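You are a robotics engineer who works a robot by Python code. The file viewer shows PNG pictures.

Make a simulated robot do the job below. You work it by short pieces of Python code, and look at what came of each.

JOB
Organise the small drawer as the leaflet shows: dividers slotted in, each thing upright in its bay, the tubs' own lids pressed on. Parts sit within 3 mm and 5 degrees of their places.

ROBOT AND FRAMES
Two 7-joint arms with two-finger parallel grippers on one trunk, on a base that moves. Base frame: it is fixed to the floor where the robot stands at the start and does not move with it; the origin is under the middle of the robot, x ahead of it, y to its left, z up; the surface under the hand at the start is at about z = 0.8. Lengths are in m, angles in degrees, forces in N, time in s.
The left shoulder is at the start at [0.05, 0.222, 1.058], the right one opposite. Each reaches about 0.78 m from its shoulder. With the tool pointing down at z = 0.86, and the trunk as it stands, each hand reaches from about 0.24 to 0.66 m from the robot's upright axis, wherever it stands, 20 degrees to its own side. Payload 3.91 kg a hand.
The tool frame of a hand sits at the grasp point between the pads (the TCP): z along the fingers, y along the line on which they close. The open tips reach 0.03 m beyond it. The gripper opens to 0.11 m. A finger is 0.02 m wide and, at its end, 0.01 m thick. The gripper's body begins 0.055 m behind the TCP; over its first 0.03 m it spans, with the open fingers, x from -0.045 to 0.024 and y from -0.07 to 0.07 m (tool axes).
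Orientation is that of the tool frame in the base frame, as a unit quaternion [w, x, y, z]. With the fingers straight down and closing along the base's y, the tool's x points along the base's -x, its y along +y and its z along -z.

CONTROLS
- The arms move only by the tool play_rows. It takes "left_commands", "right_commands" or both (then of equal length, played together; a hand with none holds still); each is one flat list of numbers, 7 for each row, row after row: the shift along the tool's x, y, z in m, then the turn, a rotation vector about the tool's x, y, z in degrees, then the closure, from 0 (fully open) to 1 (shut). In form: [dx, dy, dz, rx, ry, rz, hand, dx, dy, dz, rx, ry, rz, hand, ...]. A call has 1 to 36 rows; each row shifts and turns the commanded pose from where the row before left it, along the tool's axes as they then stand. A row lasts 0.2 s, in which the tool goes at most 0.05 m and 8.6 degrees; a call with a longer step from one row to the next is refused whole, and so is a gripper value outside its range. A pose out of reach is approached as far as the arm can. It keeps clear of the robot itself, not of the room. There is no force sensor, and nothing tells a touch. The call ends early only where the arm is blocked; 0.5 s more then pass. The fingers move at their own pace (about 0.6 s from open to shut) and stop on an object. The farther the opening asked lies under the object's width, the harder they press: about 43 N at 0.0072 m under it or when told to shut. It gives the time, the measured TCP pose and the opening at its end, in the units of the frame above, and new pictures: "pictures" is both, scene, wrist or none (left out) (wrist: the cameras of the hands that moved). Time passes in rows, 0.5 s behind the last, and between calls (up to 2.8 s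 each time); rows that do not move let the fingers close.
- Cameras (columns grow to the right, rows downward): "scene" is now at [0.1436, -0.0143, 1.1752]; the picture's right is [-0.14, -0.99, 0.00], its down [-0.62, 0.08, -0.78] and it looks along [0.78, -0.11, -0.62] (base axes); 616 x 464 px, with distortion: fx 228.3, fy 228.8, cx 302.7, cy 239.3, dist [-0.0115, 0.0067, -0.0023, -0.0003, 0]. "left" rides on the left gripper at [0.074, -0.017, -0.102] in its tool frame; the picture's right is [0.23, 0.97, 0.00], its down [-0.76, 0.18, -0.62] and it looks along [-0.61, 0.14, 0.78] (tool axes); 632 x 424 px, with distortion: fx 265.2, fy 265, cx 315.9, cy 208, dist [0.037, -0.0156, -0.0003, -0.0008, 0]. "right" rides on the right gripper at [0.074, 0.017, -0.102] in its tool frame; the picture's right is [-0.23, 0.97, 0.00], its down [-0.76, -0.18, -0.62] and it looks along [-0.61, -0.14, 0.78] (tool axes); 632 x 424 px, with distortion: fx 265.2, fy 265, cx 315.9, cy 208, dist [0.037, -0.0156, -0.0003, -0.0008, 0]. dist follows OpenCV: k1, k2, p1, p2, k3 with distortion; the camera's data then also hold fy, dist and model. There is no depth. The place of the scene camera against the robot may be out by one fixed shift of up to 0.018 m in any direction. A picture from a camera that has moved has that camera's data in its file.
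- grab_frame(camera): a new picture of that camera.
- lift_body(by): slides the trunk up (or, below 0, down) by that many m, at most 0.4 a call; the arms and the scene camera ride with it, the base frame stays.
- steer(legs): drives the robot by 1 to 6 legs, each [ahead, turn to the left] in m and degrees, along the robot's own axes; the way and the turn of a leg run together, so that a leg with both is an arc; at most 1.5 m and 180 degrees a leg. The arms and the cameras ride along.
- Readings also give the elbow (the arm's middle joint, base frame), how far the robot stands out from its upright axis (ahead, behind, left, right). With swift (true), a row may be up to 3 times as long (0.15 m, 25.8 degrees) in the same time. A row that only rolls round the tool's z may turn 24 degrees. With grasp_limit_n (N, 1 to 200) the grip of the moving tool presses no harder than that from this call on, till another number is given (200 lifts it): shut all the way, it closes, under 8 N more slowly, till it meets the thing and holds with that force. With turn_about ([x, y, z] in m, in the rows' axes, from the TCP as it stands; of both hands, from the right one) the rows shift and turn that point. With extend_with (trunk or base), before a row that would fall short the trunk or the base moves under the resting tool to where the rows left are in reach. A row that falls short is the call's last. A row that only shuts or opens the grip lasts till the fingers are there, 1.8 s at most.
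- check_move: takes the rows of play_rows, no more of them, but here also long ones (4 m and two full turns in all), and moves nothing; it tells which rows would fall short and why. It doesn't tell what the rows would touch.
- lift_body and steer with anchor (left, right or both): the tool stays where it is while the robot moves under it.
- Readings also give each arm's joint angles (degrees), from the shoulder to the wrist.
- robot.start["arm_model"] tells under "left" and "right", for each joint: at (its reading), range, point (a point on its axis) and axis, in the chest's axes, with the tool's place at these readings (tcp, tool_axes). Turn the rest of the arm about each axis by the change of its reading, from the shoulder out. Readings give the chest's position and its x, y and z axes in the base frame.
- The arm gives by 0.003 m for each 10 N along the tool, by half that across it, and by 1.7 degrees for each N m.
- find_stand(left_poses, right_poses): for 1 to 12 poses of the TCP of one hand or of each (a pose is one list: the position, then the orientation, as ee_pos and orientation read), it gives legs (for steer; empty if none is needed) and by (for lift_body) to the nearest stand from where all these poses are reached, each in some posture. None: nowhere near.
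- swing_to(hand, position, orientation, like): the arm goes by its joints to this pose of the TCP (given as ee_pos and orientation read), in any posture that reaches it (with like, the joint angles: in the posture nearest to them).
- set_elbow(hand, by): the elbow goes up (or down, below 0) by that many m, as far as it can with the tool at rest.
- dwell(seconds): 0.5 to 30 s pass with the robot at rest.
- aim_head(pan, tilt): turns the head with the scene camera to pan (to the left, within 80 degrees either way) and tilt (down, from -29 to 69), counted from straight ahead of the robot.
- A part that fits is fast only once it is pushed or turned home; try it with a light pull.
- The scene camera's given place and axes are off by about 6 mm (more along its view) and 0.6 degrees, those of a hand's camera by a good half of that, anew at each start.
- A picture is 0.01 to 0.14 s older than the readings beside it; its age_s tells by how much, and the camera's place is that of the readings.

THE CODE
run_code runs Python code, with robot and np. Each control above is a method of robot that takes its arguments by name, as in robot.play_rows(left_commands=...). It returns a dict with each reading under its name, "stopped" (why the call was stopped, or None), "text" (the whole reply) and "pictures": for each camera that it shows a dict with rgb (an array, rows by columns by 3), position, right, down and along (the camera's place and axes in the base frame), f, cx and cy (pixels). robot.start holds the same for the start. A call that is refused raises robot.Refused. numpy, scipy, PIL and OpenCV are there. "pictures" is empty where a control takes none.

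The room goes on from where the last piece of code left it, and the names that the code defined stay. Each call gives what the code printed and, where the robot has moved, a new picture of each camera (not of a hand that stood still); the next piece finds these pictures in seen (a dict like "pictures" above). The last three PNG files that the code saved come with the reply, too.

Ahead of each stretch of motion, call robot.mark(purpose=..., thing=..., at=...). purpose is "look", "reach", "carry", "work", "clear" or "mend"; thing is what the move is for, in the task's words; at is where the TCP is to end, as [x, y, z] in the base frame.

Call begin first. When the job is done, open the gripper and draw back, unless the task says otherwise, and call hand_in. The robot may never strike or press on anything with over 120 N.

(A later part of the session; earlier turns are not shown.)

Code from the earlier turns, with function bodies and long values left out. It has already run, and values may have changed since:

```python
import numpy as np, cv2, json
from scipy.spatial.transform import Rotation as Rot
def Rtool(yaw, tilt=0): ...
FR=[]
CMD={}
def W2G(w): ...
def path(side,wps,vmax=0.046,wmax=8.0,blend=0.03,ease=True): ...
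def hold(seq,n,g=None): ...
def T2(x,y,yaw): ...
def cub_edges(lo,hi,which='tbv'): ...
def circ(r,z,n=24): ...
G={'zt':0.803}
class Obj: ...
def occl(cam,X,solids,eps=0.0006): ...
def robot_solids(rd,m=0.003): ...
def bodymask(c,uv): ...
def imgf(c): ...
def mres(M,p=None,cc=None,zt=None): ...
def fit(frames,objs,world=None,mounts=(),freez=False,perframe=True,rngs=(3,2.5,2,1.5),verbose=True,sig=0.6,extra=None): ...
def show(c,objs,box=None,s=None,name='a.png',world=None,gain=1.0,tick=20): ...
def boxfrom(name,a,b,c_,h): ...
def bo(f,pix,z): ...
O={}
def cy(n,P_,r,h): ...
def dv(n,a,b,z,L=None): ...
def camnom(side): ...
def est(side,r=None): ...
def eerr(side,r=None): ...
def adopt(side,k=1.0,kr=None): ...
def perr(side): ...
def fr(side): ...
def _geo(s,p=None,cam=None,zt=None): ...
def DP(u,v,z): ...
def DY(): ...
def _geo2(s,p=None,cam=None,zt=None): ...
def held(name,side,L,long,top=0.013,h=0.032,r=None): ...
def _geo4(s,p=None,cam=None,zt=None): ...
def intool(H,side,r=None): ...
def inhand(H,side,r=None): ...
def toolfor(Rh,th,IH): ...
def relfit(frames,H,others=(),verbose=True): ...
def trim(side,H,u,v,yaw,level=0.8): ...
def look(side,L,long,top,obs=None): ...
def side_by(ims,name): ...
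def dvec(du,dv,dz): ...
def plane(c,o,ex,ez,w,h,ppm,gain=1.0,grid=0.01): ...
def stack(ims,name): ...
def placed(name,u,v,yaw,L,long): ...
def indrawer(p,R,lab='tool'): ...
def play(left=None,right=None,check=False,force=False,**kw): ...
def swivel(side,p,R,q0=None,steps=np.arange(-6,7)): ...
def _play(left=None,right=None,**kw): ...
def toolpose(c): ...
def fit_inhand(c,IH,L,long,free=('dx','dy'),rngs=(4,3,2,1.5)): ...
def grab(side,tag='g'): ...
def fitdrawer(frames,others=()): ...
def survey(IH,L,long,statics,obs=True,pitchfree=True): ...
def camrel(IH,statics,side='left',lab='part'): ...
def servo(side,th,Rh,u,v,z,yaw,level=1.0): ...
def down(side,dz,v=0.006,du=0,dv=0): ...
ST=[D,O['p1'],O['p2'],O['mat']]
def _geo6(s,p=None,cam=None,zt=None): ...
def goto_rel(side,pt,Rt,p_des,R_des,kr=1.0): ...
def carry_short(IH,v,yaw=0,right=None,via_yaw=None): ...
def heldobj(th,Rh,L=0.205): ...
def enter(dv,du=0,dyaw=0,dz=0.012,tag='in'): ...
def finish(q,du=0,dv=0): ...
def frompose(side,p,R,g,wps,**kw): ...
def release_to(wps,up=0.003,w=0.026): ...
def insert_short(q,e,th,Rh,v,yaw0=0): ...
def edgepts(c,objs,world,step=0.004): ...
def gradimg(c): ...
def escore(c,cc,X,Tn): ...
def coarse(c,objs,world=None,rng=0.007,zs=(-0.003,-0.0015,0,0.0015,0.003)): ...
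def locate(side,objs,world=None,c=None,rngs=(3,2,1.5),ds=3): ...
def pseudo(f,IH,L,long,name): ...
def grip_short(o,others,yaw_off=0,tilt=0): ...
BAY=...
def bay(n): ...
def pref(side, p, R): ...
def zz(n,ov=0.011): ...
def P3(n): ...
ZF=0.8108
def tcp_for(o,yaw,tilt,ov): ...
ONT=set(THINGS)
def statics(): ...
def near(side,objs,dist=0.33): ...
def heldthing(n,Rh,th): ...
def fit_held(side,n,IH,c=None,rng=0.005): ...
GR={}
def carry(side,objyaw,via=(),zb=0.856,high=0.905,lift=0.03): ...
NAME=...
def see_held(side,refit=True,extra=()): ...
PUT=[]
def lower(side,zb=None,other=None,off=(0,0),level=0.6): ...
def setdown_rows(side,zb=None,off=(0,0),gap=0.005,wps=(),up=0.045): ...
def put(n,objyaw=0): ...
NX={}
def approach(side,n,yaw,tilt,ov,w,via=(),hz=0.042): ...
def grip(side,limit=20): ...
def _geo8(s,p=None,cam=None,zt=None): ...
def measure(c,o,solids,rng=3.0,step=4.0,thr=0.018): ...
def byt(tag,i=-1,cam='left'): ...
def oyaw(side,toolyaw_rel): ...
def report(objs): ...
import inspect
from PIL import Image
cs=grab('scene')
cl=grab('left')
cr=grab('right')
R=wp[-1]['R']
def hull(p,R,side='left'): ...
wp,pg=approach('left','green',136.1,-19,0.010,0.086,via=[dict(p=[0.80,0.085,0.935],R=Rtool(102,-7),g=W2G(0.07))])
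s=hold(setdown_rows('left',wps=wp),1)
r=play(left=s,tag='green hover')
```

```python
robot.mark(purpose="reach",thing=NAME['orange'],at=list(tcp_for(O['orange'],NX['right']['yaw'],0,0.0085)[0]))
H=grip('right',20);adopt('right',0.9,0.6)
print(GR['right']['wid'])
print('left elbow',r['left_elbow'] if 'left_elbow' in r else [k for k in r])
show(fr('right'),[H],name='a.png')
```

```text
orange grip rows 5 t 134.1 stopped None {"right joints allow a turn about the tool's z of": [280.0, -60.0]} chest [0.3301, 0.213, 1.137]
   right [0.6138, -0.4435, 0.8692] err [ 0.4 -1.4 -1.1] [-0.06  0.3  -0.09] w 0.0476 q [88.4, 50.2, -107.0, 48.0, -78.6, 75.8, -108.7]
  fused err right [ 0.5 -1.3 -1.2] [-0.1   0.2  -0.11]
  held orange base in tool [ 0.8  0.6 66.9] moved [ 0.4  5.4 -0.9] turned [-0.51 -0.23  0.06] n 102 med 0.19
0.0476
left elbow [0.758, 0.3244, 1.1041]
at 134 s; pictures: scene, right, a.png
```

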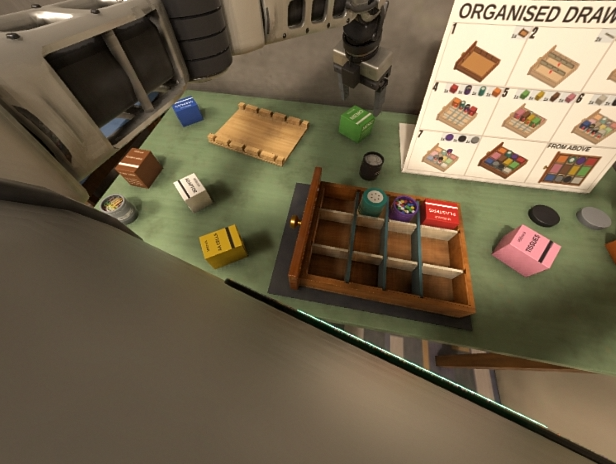

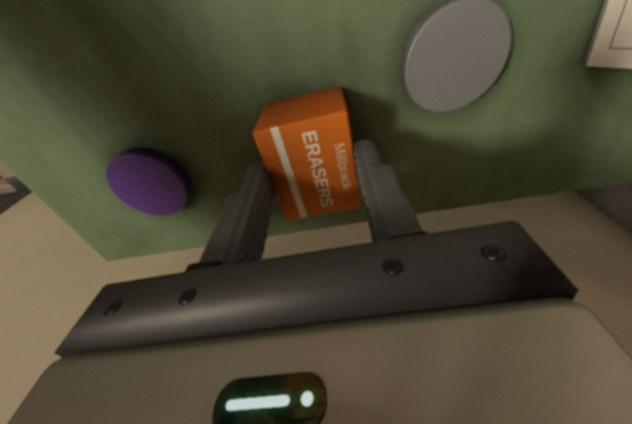

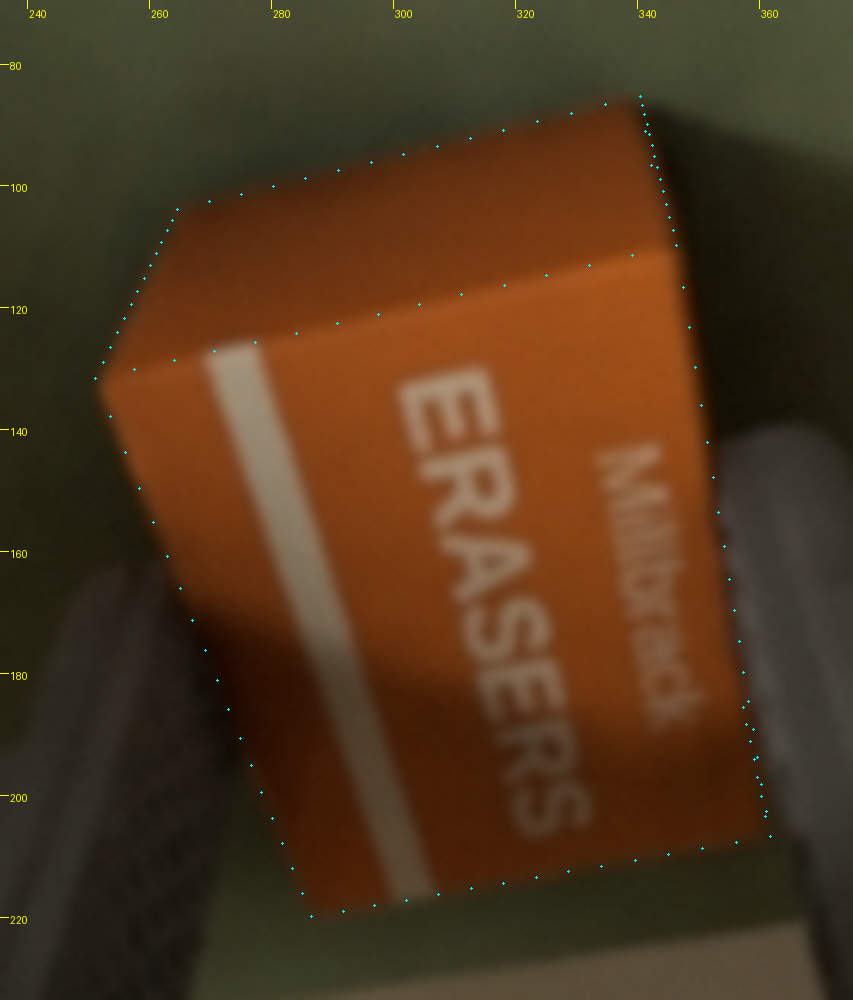

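```python
s=carry('right',-90,high=0.895);print(len(s))
r=play(right=s,tag='orange over');perr('right')
H=see_held('right')
show(fr('right'),ST+PUT+[H],box=(100,0,560,330),name='a.png')
```

```text
23
orange over rows 23 t 139.0 stopped None {"right joints allow a turn about the tool's z of": [210.0, -150.0]} chest [0.3303, 0.2143, 1.1364]
   right [0.7233, 0.1227, 0.925] err [-3.5  1.7  2.1] [ 0.19 -0.05  0.13] w 0.0475 q [97.3, -1.1, -102.2, 84.3, -81.0, 78.4, -19.1]
  fused err right [-3.8  1.1  1.7] [ 0.19 -0.1   0.09]
  held orange base in tool [ 1.   0.6 67.1] moved [0.2 0.1 0.2] turned [-0.01  0.04 -0.12] n 86 med 0.19
  locate n 274 med 0.37 d [-0.8  0.1 -0.7] [-0.27  0.08 -0.07]
   orange base in drawer: u,v,z [ 66.2  96.7 858. ] yaw,pitch,roll [-8.974e+01  1.000e-02  7.000e-02]
   off bay centre (mm) [-4.6 -0.2]
   lowest tip over base 37.4
at 139 s; pictures: scene, right, a.png
```

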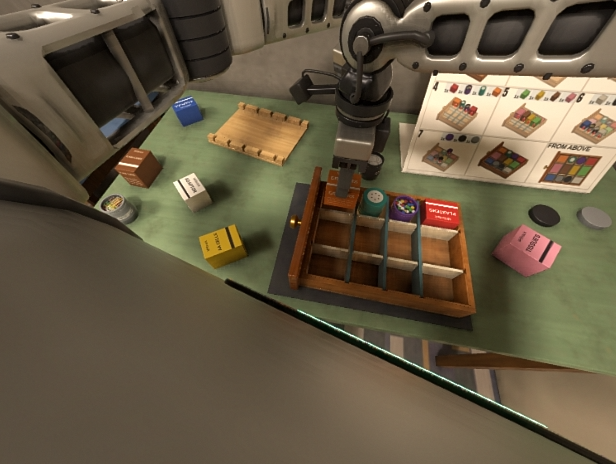

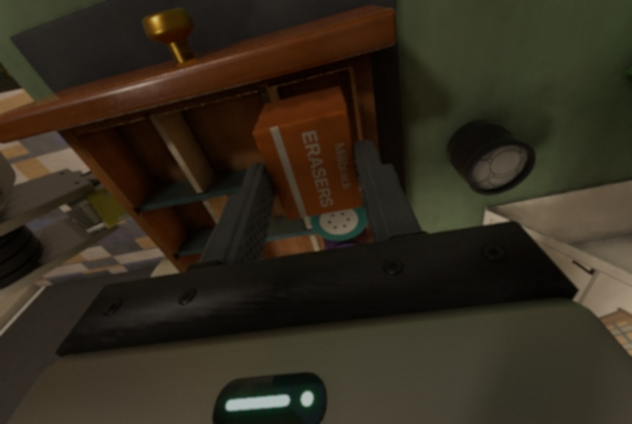

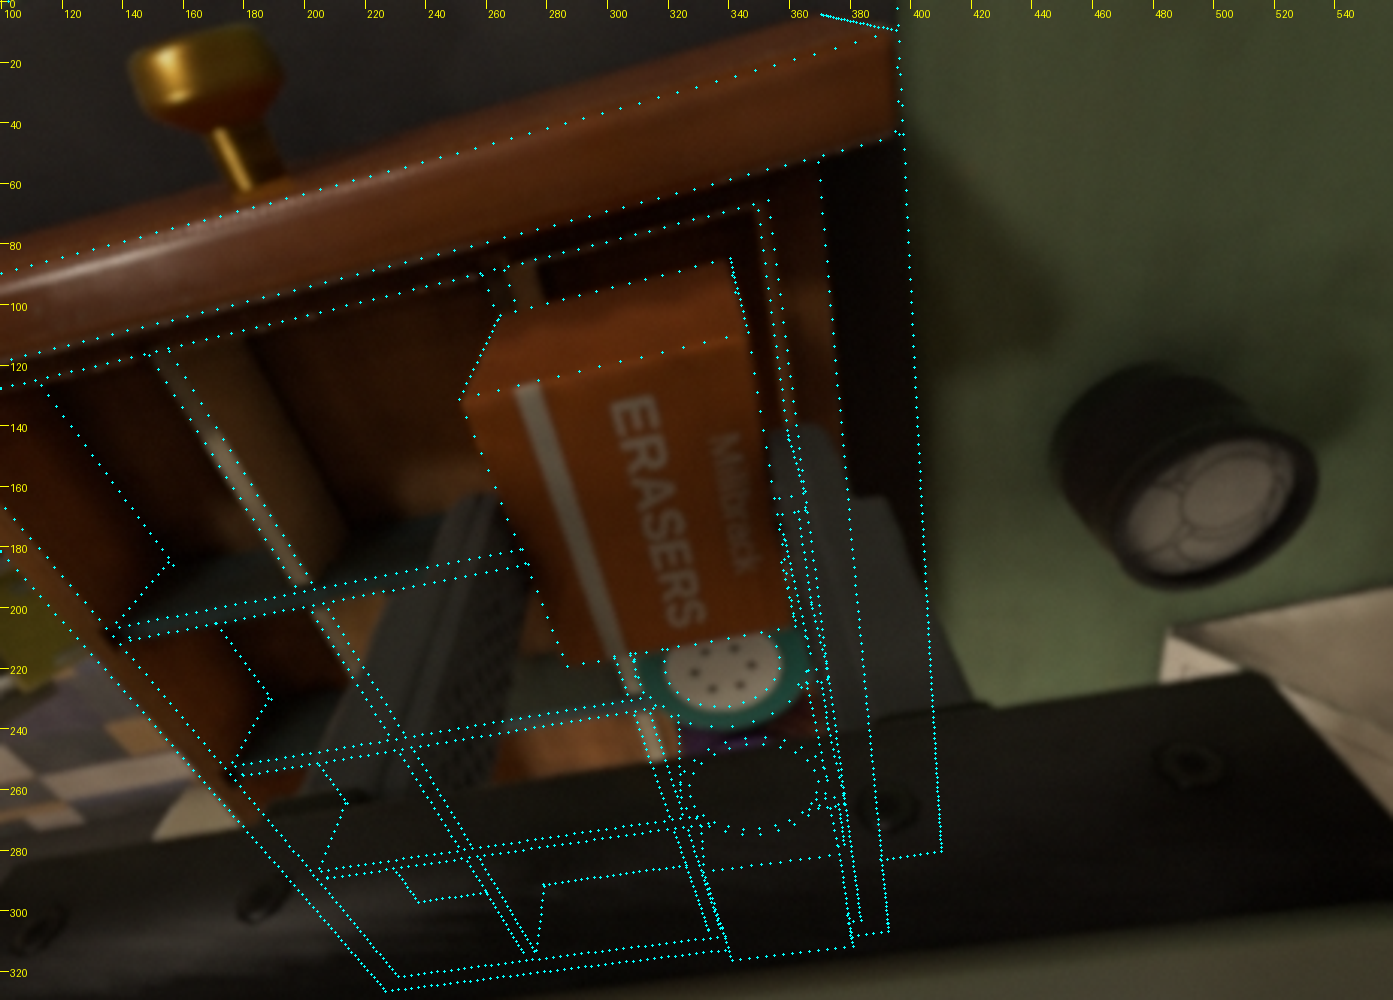

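```python
H=lower('right',zb=ZF+0.0035)
show(fr('right'),ST+PUT+[H],box=(100,0,560,330),name='a.png',gain=1.6)
```

```text
orange low rows 5 t 140.4 stopped None {"right joints allow a turn about the tool's z of": [190.0, -150.0]} chest [0.3303, 0.2144, 1.1364]
   right [0.7293, 0.1208, 0.8828] err [-2.1  0.6  3.6] [ 0.18 -0.09  0.23] w 0.0475 q [92.8, -2.5, -105.6, 81.3, -84.4, 74.8, -20.0]
  held orange base in tool [ 0.7  1.1 66.9] moved [-0.2  0.5 -0.2] turned [-0.95  0.35 -0.09] n 124 med 0.22
  locate n 252 med 0.31 d [ 0.2 -1.6 -0.4] [-0.17  0.03 -0.1 ]
   orange base in drawer: u,v,z [ 72.1  97.4 814.7] yaw,pitch,roll [-89.77   0.46   0.98]
   off bay centre (mm) [1.3 0.5]
   lowest tip over base 37.2
at 140 s; pictures: scene, right, a.png
```

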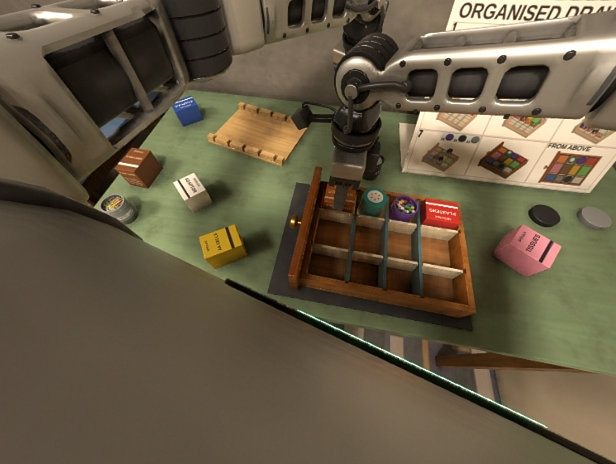

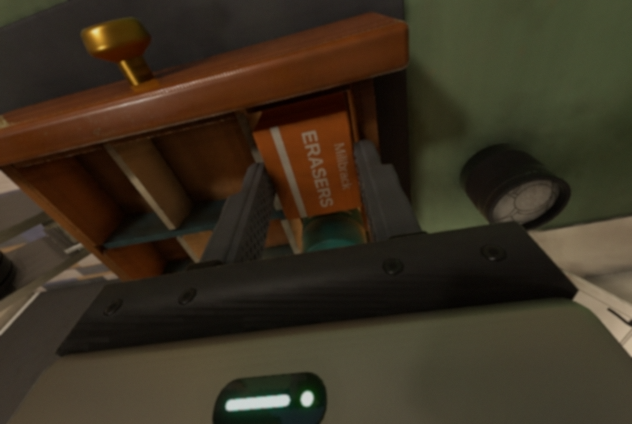

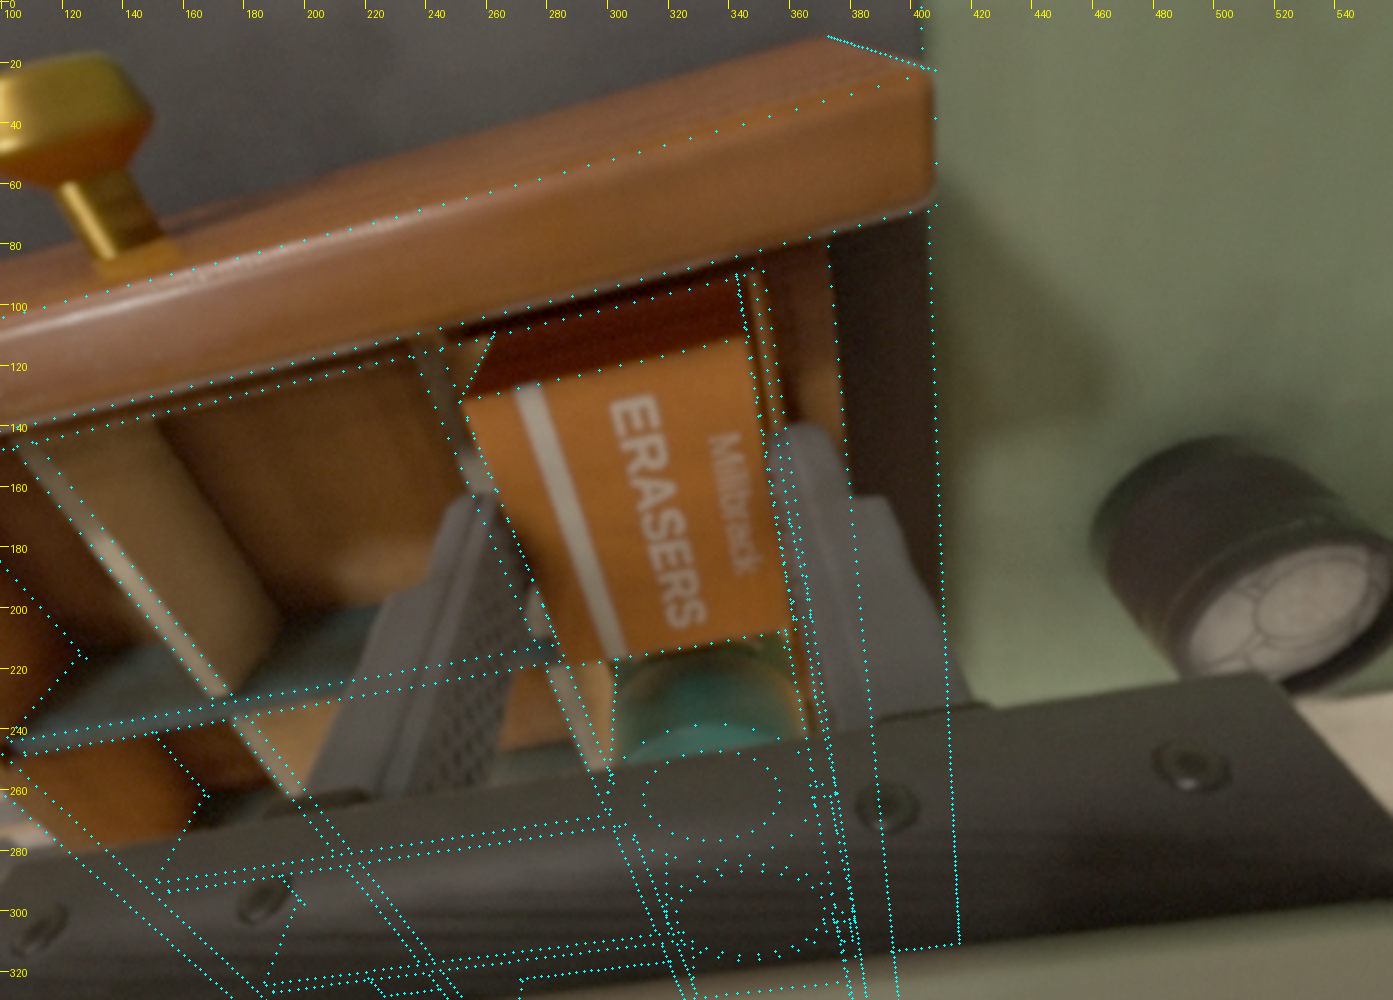

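```python
GR['right']['q'][:2]-=[0.0004,0.0002]
wp=[dict(p=[0.69,0.03,0.945],R=Rtool(-97),g=W2G(0.062)),dict(p=[0.585,-0.345,0.93],R=Rtool(-72),g=W2G(0.086))]
s=hold(setdown_rows('right',zb=ZF+0.0003,wps=wp,up=0.05),1);print(len(s))
robot.mark(purpose="clear",thing=NAME['orange'],at=list(s[-1][0]))
r=play(right=s,tag='right wait');put('orange',-90);perr('right')
c=grab('left');FR.append(c) if False else None
print(fr('left').get('tag'))
locate('left',[O['green']])
show(fr('left'),[O['green']],name='a.png')
```

```text
20
right wait rows 20 t 145.6 stopped None {"right joints allow a turn about the tool's z of": [280.0, -60.0]} chest [0.3302, 0.2143, 1.136]
   right [0.5823, -0.3442, 0.93] err [-2.7  0.8  0. ] [ 0.03 -0.16  0.07] w 0.0916 q [102.0, 65.1, -109.1, 87.7, -84.5, 81.9, -111.6]
  fused err right [-2.4  1.   0. ] [ 0.07 -0.15  0.04]
green hover
  locate n 98 med 0.22 d [1.6 0.3 0.3] [-0.01  0.05 -0.  ]
at 146 s; pictures: scene, right, a.png
```

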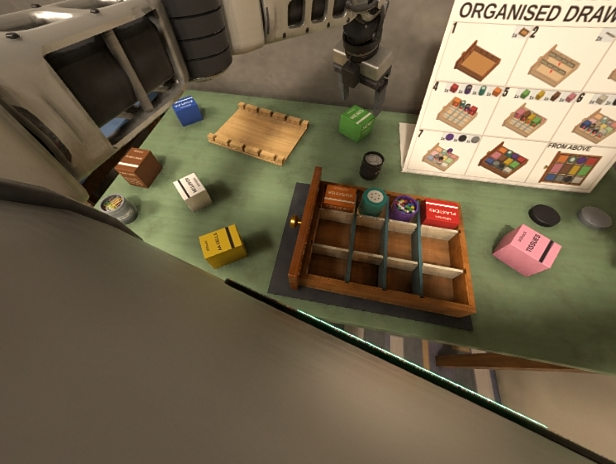

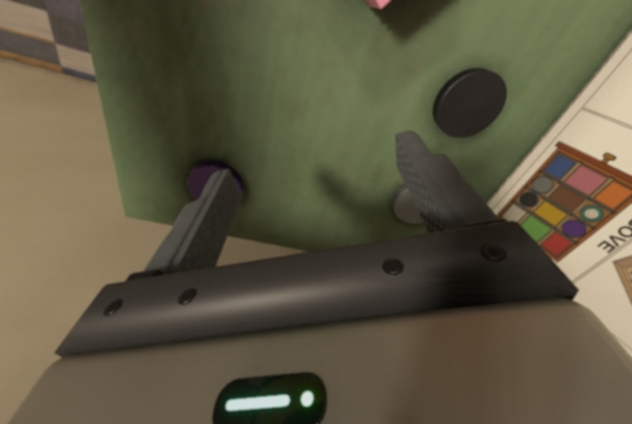

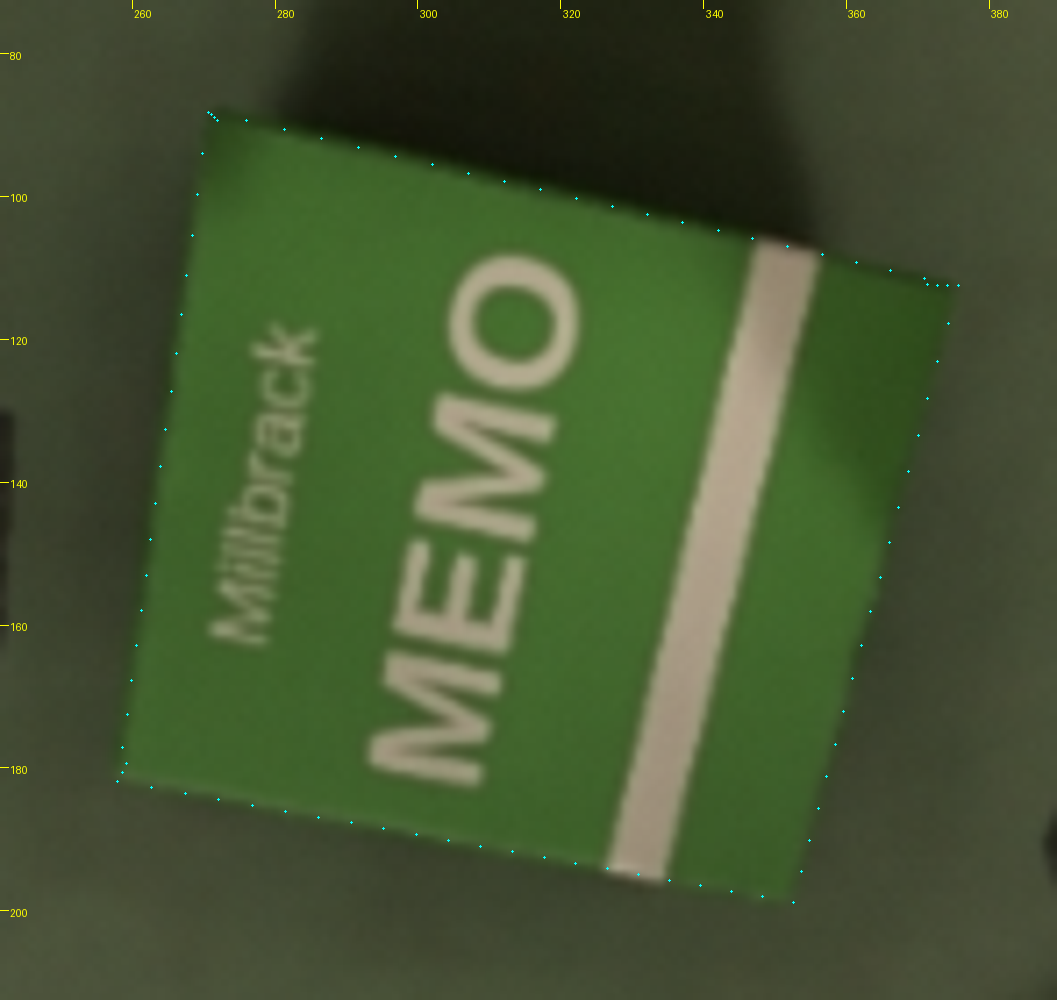

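```python
robot.mark(purpose="reach",thing=NAME['green'],at=list(tcp_for(O['green'],136.1,-19,0.010)[0]))
H=grip('left',20);adopt('left',0.9,0.6)
print(GR['left']['wid'],oyaw('left',90))
show(fr('left'),[H],name='a.png')
s=carry('left',-90,via=[dict(p=[0.86,0.07,0.955],R=Rtool(116,-19))],high=0.89)
print(len(s),s[-1][0]);play(left=s,check=True)
```

```text
green grip rows 5 t 147.9 stopped None {"left joints allow a turn about the tool's z of": [180.0, -160.0]} chest [0.3303, 0.2143, 1.136]
   left [0.9892, 0.0568, 0.8662] err [-1.8  1.2 -1.7] [ 0.09 -0.14 -0.11] w 0.0676 q [79.8, 12.2, -86.7, 38.8, -100.2, 64.0, 8.5]
  fused err left [-1.7  1.2 -1.3] [ 0.07 -0.16 -0.08]
  held green base in tool [-14.1   0.1  64.7] moved [ 0.1 -1.9  0.1] turned [-0.07 -0.25  0.45] n 90 med 0.13
0.0676 -90.3406321775184
19 [ 0.6176137  -0.04580123  0.9216645 ]
19 rows: every row is in reach
at 148 s; pictures: scene, right, left, a.png
```

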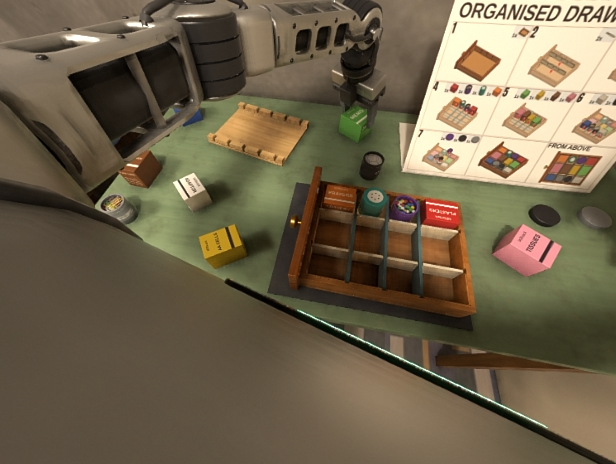

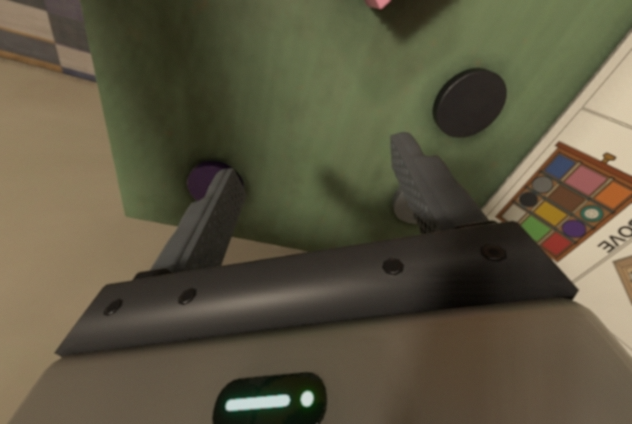

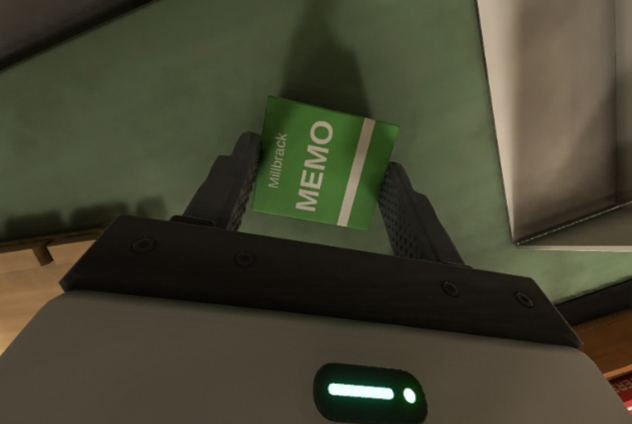

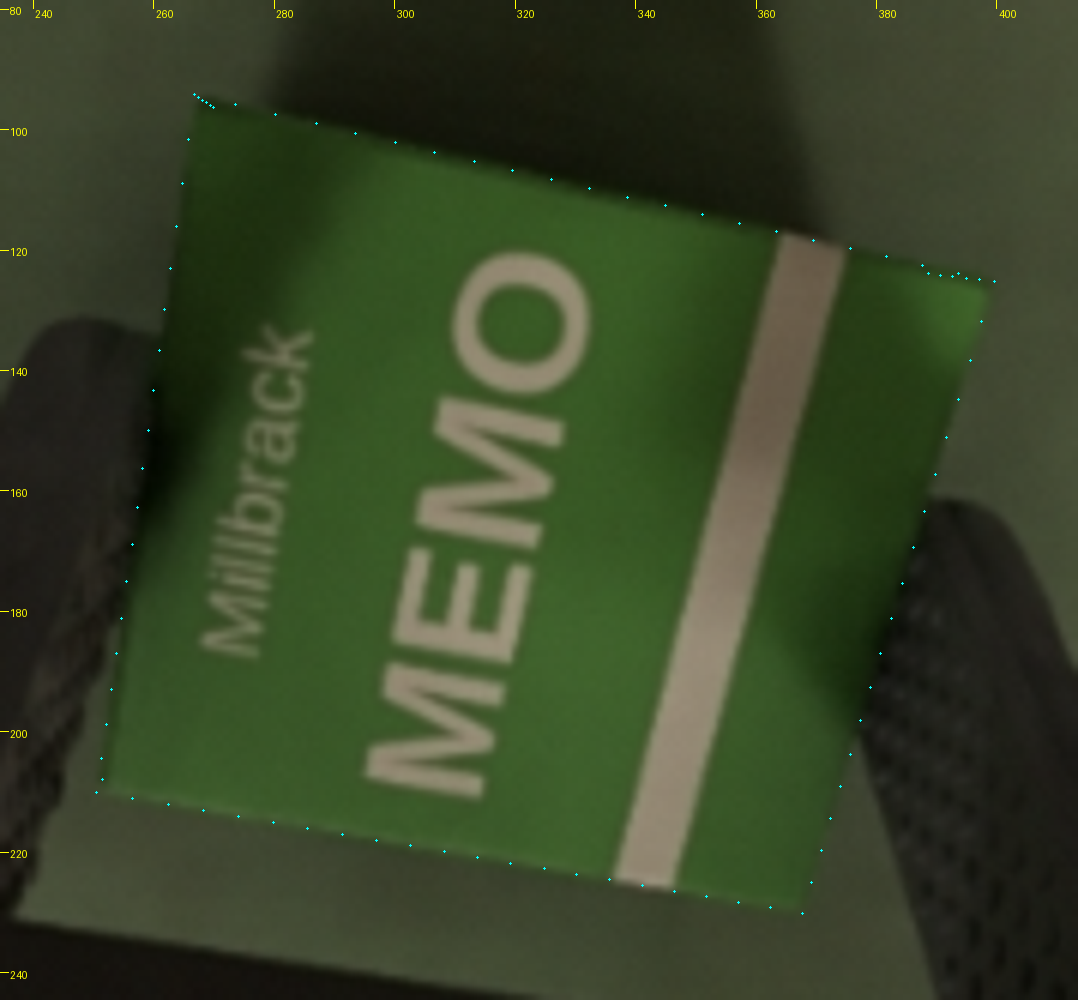

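```python
s=carry('left',-90,via=[dict(p=[0.86,0.07,0.958],R=Rtool(116,-19))],high=0.89,lift=0.04)
r=play(left=s,tag='green over');perr('left')
H=see_held('left')
show(fr('left'),ST+PUT+[H],box=(60,0,600,330),name='a.png',gain=1.4)
```

```text
green over rows 19 t 151.9 stopped None {"left joints allow a turn about the tool's z of": [190.0, -190.0]} chest [0.3296, 0.2145, 1.1342]
   left [0.6166, -0.0474, 0.9217] err [-1.  -1.6  0. ] [ 0.06  0.01 -0.16] w 0.0676 q [84.0, 6.4, -90.1, 98.7, -101.4, 71.4, 16.0]
  fused err left [-1.1 -0.9  0.7] [ 0.04 -0.03 -0.22]
  held green base in tool [-14.3   0.3  64.8] moved [-0.2  0.1  0.2] turned [-0.02  0.08  0.04] n 70 med 0.16
  locate n 281 med 0.29 d [0.4 0.4 0.6] [0.18 0.2  0.06]
   green base in drawer: u,v,z [ -2.4 -98.9 856.6] yaw,pitch,roll [-90.31  -0.26  -0.11]
   off bay centre (mm) [-2.2 -0.6]
   lowest tip over base 35.0
at 152 s; pictures: scene, left, a.png
```

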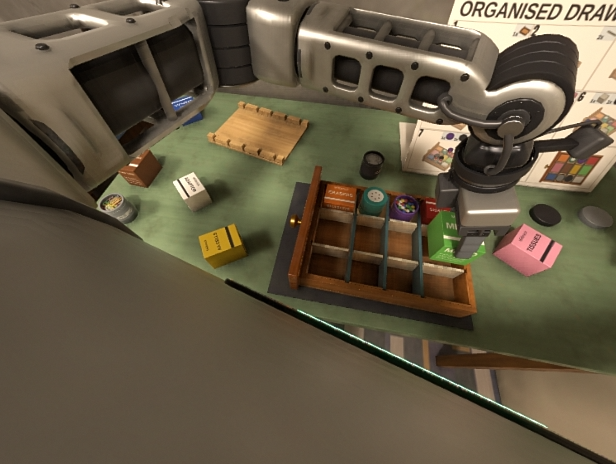

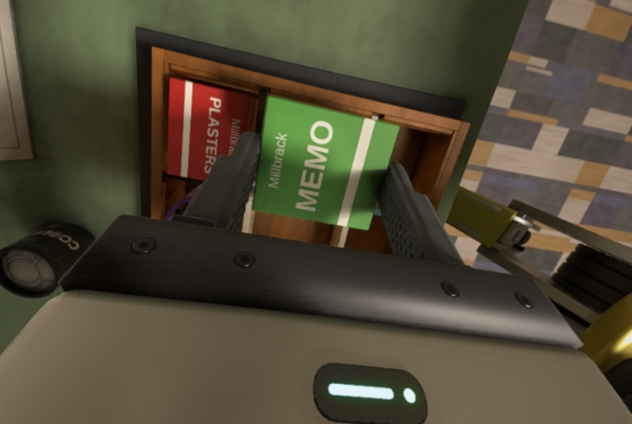

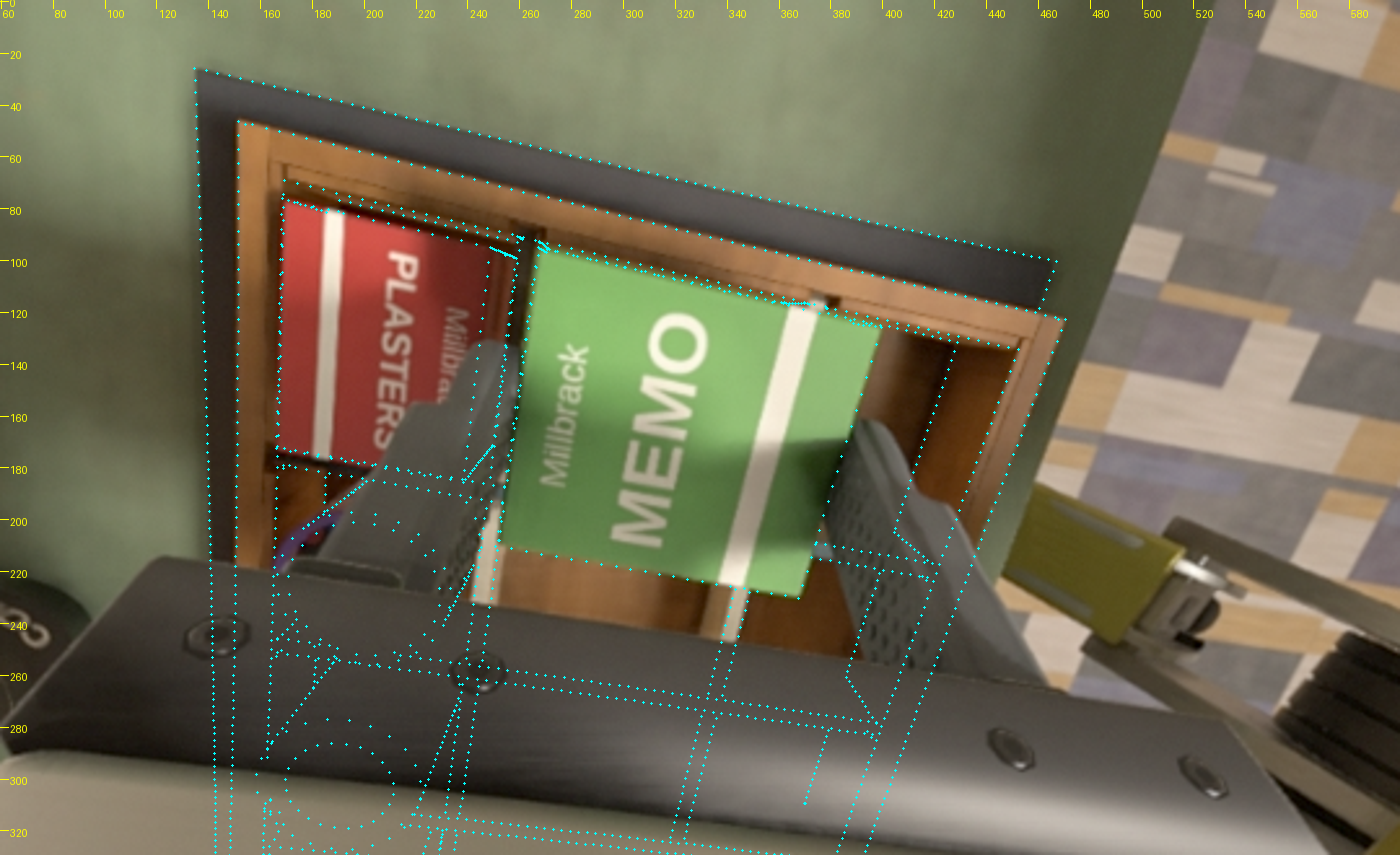

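```python
c=fr('left');c['world']=ST+PUT+[H]
fit([c],[O['red']],perframe=False,rngs=(2,1.5),verbose=False);report([O['red']])
H=lower('left',off=(-0.0005,0))
show(fr('left'),ST+PUT+[H],box=(60,0,600,330),name='a.png',gain=1.4)
```

```text
red off [-0.3  0.1] yaw 0.04
green low rows 4 t 153.1 stopped None {"left joints allow a turn about the tool's z of": [190.0, -190.0]} chest [0.3296, 0.2146, 1.1342]
   left [0.6185, -0.0458, 0.8802] err [-0.8 -0.1  1.3] [-0.14  0.1  -0.05] w 0.0676 q [80.0, 6.5, -93.7, 97.1, -105.9, 67.8, 15.7]
  held green base in tool [-13.6   1.   63.2] moved [ 0.7  0.8 -1.6] turned [-0.04 -0.08 -0.01] n 100 med 0.12
  locate n 318 med 0.39 d [1.6 1.4 0.2] [0.11 0.01 0.1 ]
   green base in drawer: u,v,z [-5.000e-01 -9.810e+01  8.169e+02] yaw,pitch,roll [-8.979e+01 -2.300e-01 -4.000e-02]
   off bay centre (mm) [-0.4  0.2]
   lowest tip over base 33.2
at 153 s; pictures: scene, left, a.png
```

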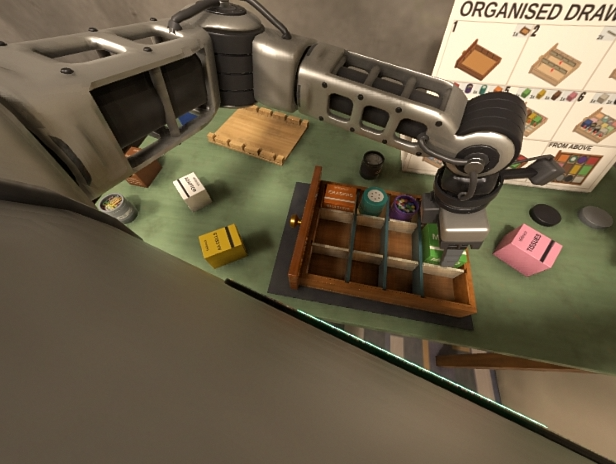

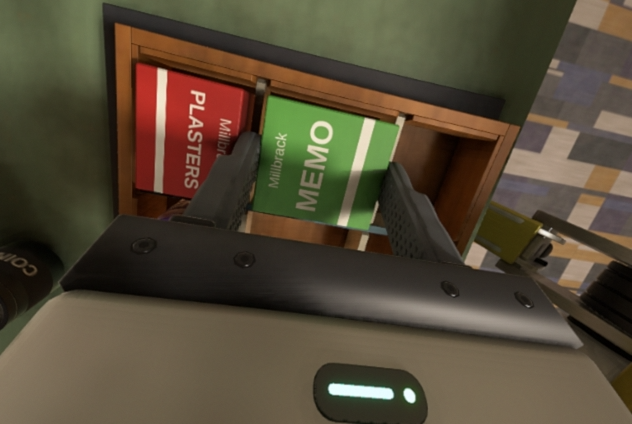

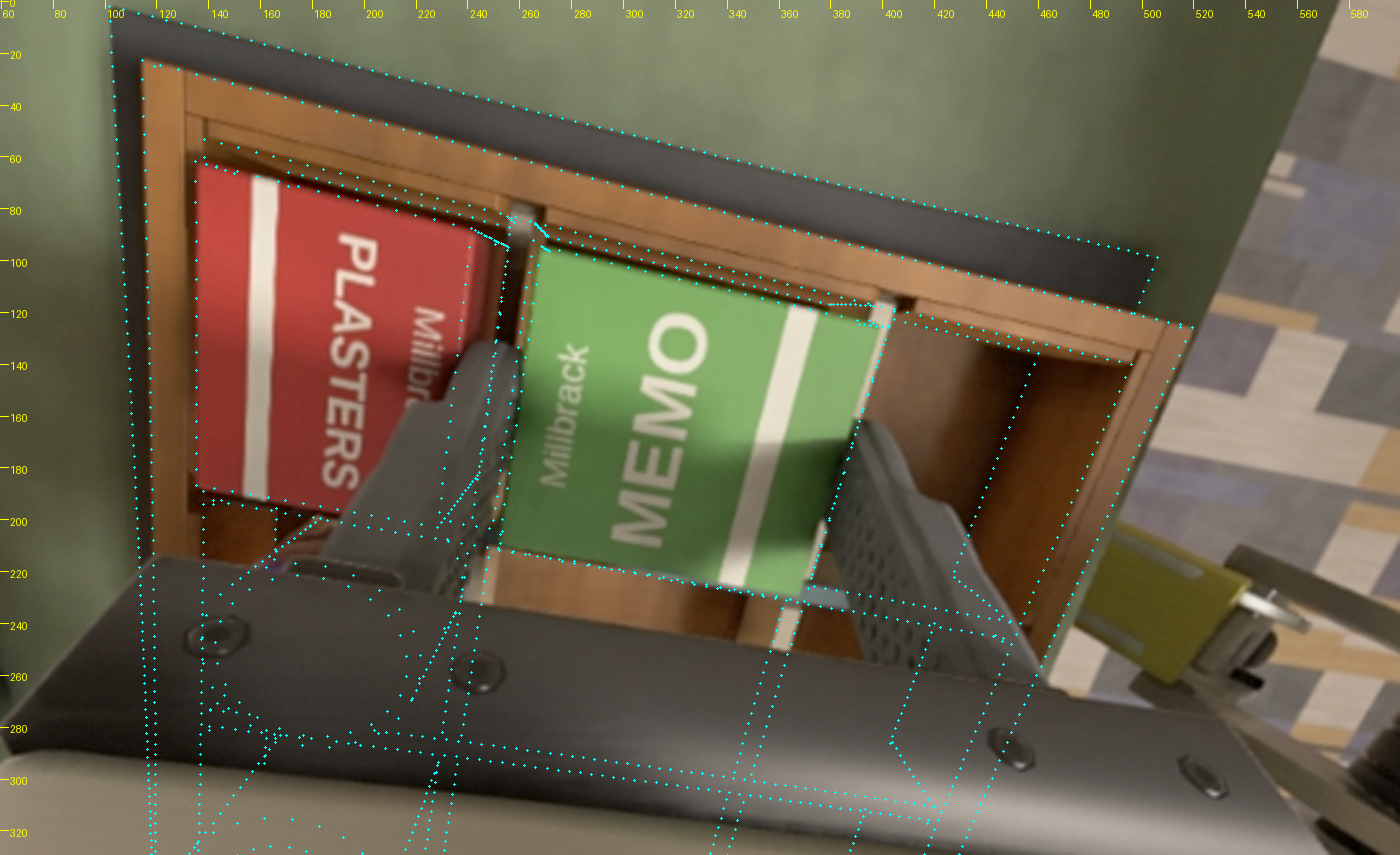

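```python
g=GR['left'];g['IH']=(g['IH'][0],np.array([-0.0143,0.0003,0.0648]));H=see_held('left',refit=False)
def lower(side,zb=None,other=None,off=(0,0),level=0.6,refit=False):
    g=GR[side];u,v=bay(g['n']) if g['n'] in BAY else g['uv'];zb=ZF+0.003 if zb is None else zb
    yaw=g['objyaw'] if O[g['n']].kind=='box' else g['e'][0]
    p,R=servo(side,g['th'],g['Rh'],u+off[0],v+off[1],zb,yaw,level);p0=CMD[side]['p']
    s=path(side,[dict(p=np.r_[p[:2],p0[2]-0.005],R=R,v=0.006),dict(p=p+[0,0,0.008],v=0.016),dict(p=p,v=0.008)],ease=False)
    kw={side:s}
    if other:kw[other[0]]=other[1]
    r=play(**kw,tag=g['n']+' low');return see_held(side,refit=refit)
wp,pg=approach('left','yellow',23.45,-20,0.010,0.086,via=[dict(p=[0.655,0.16,0.935],R=Rtool(42,-20),g=W2G(0.082))])
s=hold(setdown_rows('left',off=(-0.0005,0),gap=0.0045,wps=wp,up=0.05),1);print(len(s),pg)
play(left=s,check=True)
```

```text
locate n 311 med 0.35 d [1.5 1.3 0.2] [0.11 0.03 0.11]
   green base in drawer: u,v,z [ 3.000e-01 -9.800e+01  8.152e+02] yaw,pitch,roll [-8.98e+01 -2.40e-01 -7.00e-02]
   off bay centre (mm) [0.4 0.3]
   lowest tip over base 34.9
18 [0.63787252 0.3501097  0.8698857 ]
18 rows: every row is in reach
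at 153 s; pictures: scene
```

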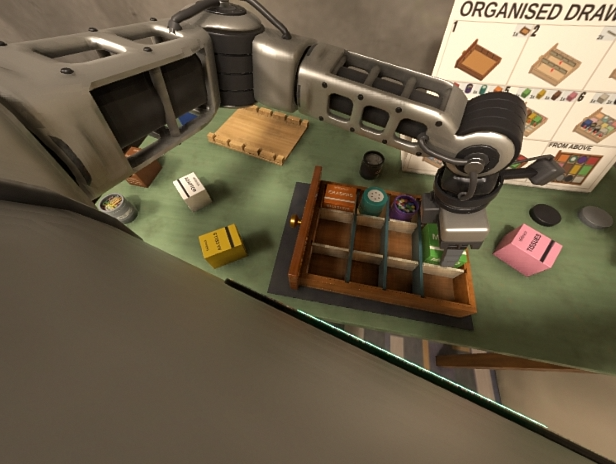

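```python
robot.mark(purpose="clear",thing=NAME['green'],at=list(s[-1][0]))
r=play(left=s,tag='yellow hover');put('green',-90);perr('left')
locate('left',[O['yellow'],O['white']],statics())
show(fr('left'),[O['yellow'],O['white']],name='a.png')
```

```text
yellow hover rows 18 t 157.4 stopped None {"left joints allow a turn about the tool's z of": [90.0, -250.0]} chest [0.3303, 0.2123, 1.1393]
   left [0.6348, 0.3526, 0.9161] err [-3.1  2.5  4.2] [-0.22  0.07  0.02] w 0.0848 q [74.3, 89.1, -86.4, 141.6, -79.7, 79.1, -81.7]
  fused err left [-3.   2.2  4.8] [-0.12  0.05 -0.01]
  locate n 108 med 0.2 d [ 0.3 -0.2  1.1] [-0.02  0.   -0.01]
at 157 s; pictures: scene, left, a.png
```

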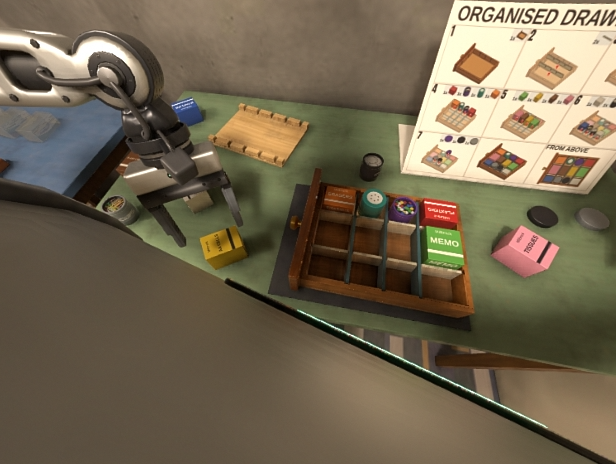

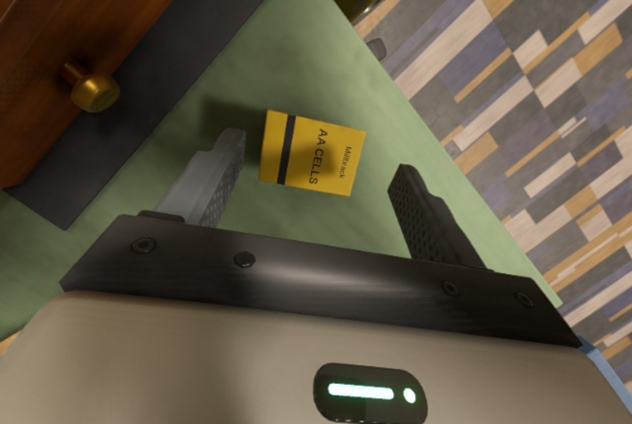

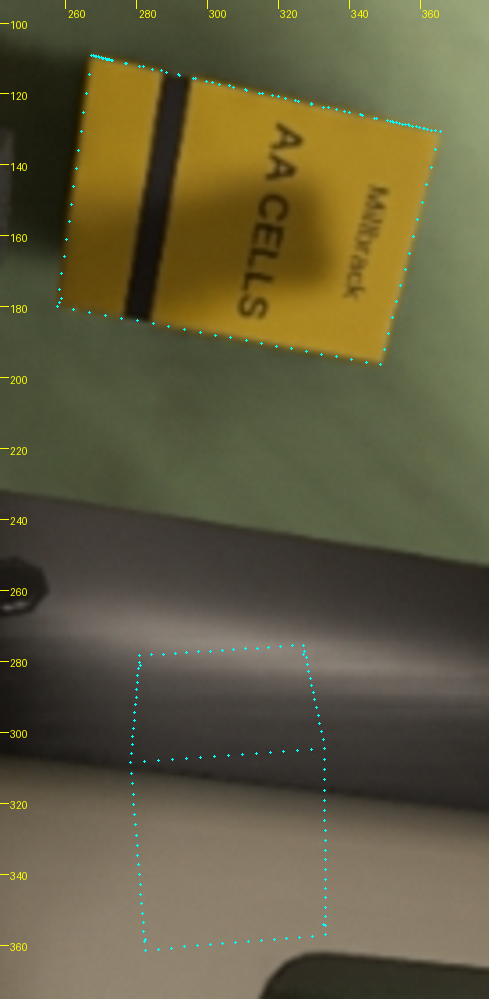

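```python
robot.mark(purpose="reach",thing=NAME['yellow'],at=list(pg))
H=grip('left',20);adopt('left',0.9,0.6)
print(GR['left']['wid'],oyaw('left',90))
show(fr('left'),[H],name='a.png')
oy=round(oyaw('left',90)/90)*90
s=carry('left',oy,via=[dict(p=[0.655,0.26,0.972],R=Rtool(33,-20)),dict(p=[0.655,0.14,0.975],R=Rtool(50,-20))],high=0.897,lift=0.04)
print(len(s),s[-1][0]);play(left=s,check=True)
```

```text
yellow grip rows 5 t 159.5 stopped None {"left joints allow a turn about the tool's z of": [90.0, -250.0]} chest [0.3303, 0.2123, 1.1393]
   left [0.6404, 0.3482, 0.8676] err [-0.5  0.7  2.2] [ 0.    0.13 -0.05] w 0.0677 q [67.7, 85.1, -91.0, 137.4, -88.2, 72.3, -82.6]
  fused err left [-0.5  0.8  2.2] [-0.03  0.13  0.01]
  held yellow base in tool [-10.5   0.   66.8] moved [ 1.5 -2.5  0.7] turned [-0.15  1.53 -0.01] n 116 med 0.18
0.0677 179.8534003901847
18 [0.63260439 0.02273206 0.92265991]
18 rows: every row is in reach
at 160 s; pictures: scene, left, a.png
```

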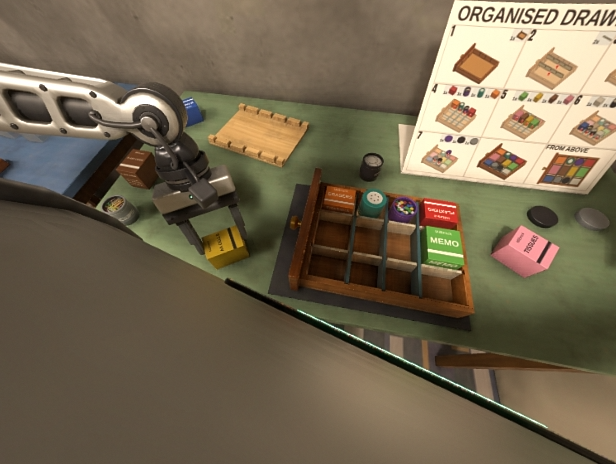

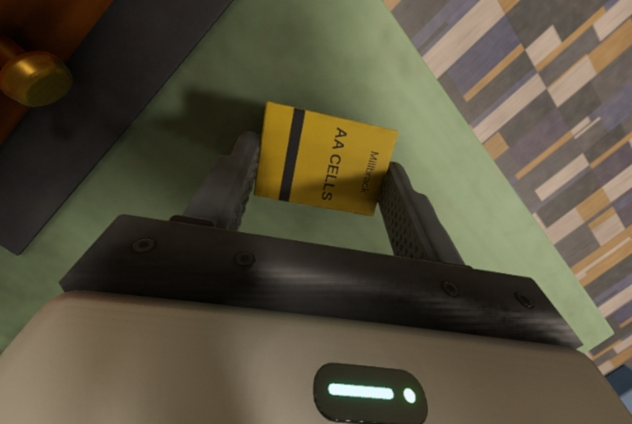

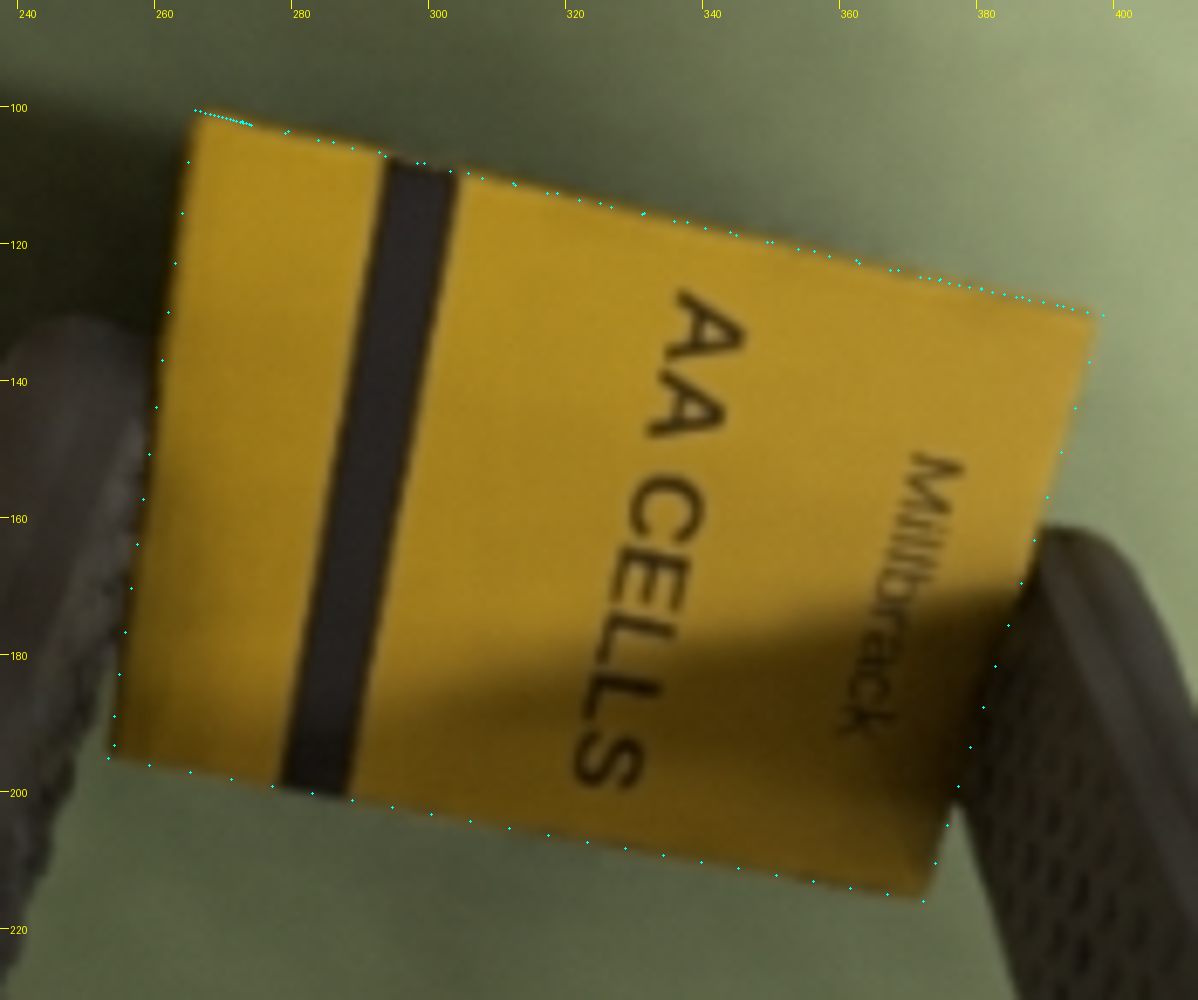

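```python
def fit_held(side,n,IH,c=None,rng=0.005,ang=0.25,dz=0.001):
    c=c or fr(side);c.setdefault('d',np.zeros(6));pt,Rt=toolpose(c);H=heldthing(n,Rt@IH[0],pt+Rt@IH[1]);g=dict(c);g['world']=[H]
    H.prior['pitch']=(H.p['pitch'],ang);H.prior['roll']=(H.p['roll'],ang);H.prior['z']=(H.p['z'],dz)
    sh=coarse(g,[H],rng=rng,zs=(0,));H.p['x']+=sh[0];H.p['y']+=sh[1]
    Ms=fit([g],[H],perframe=False,rngs=(3,2,1.5),verbose=False);Rh,th=H.frame(H.p);IH2=(Rt.T@Rh,Rt.T@(th-pt));rr=np.concatenate([M['r'] for M in Ms])
    print('  held',n,'base in tool',(IH2[1]*1000).round(1),'moved',((IH2[1]-IH[1])*1000).round(1),'turned',np.degrees(Rot.from_matrix(IH2[0]@IH[0].T).as_rotvec()).round(2),'n',len(rr),'med',np.median(abs(rr)).round(2))
    return IH2,H
np.set_printoptions(suppress=True)
c=fr('left');pt,Rt=toolpose(c);o=O['yellow'];Rh,th=o.frame(o.p);th=th+[0,0,G['zt']]
IH,H=fit_held('left','yellow',(Rt.T@Rh,Rt.T@(th-pt)),rng=0.007,ang=0.1);GR['left']['IH']=IH
show(fr('left'),[H],name='a.png')
```

```text
held yellow base in tool [-11.9   0.1  66.7] moved [ 0.1 -2.5  0.6] turned [-0.01  0.01  0.02] n 100 med 0.2
at 160 s; pictures: a.png
```

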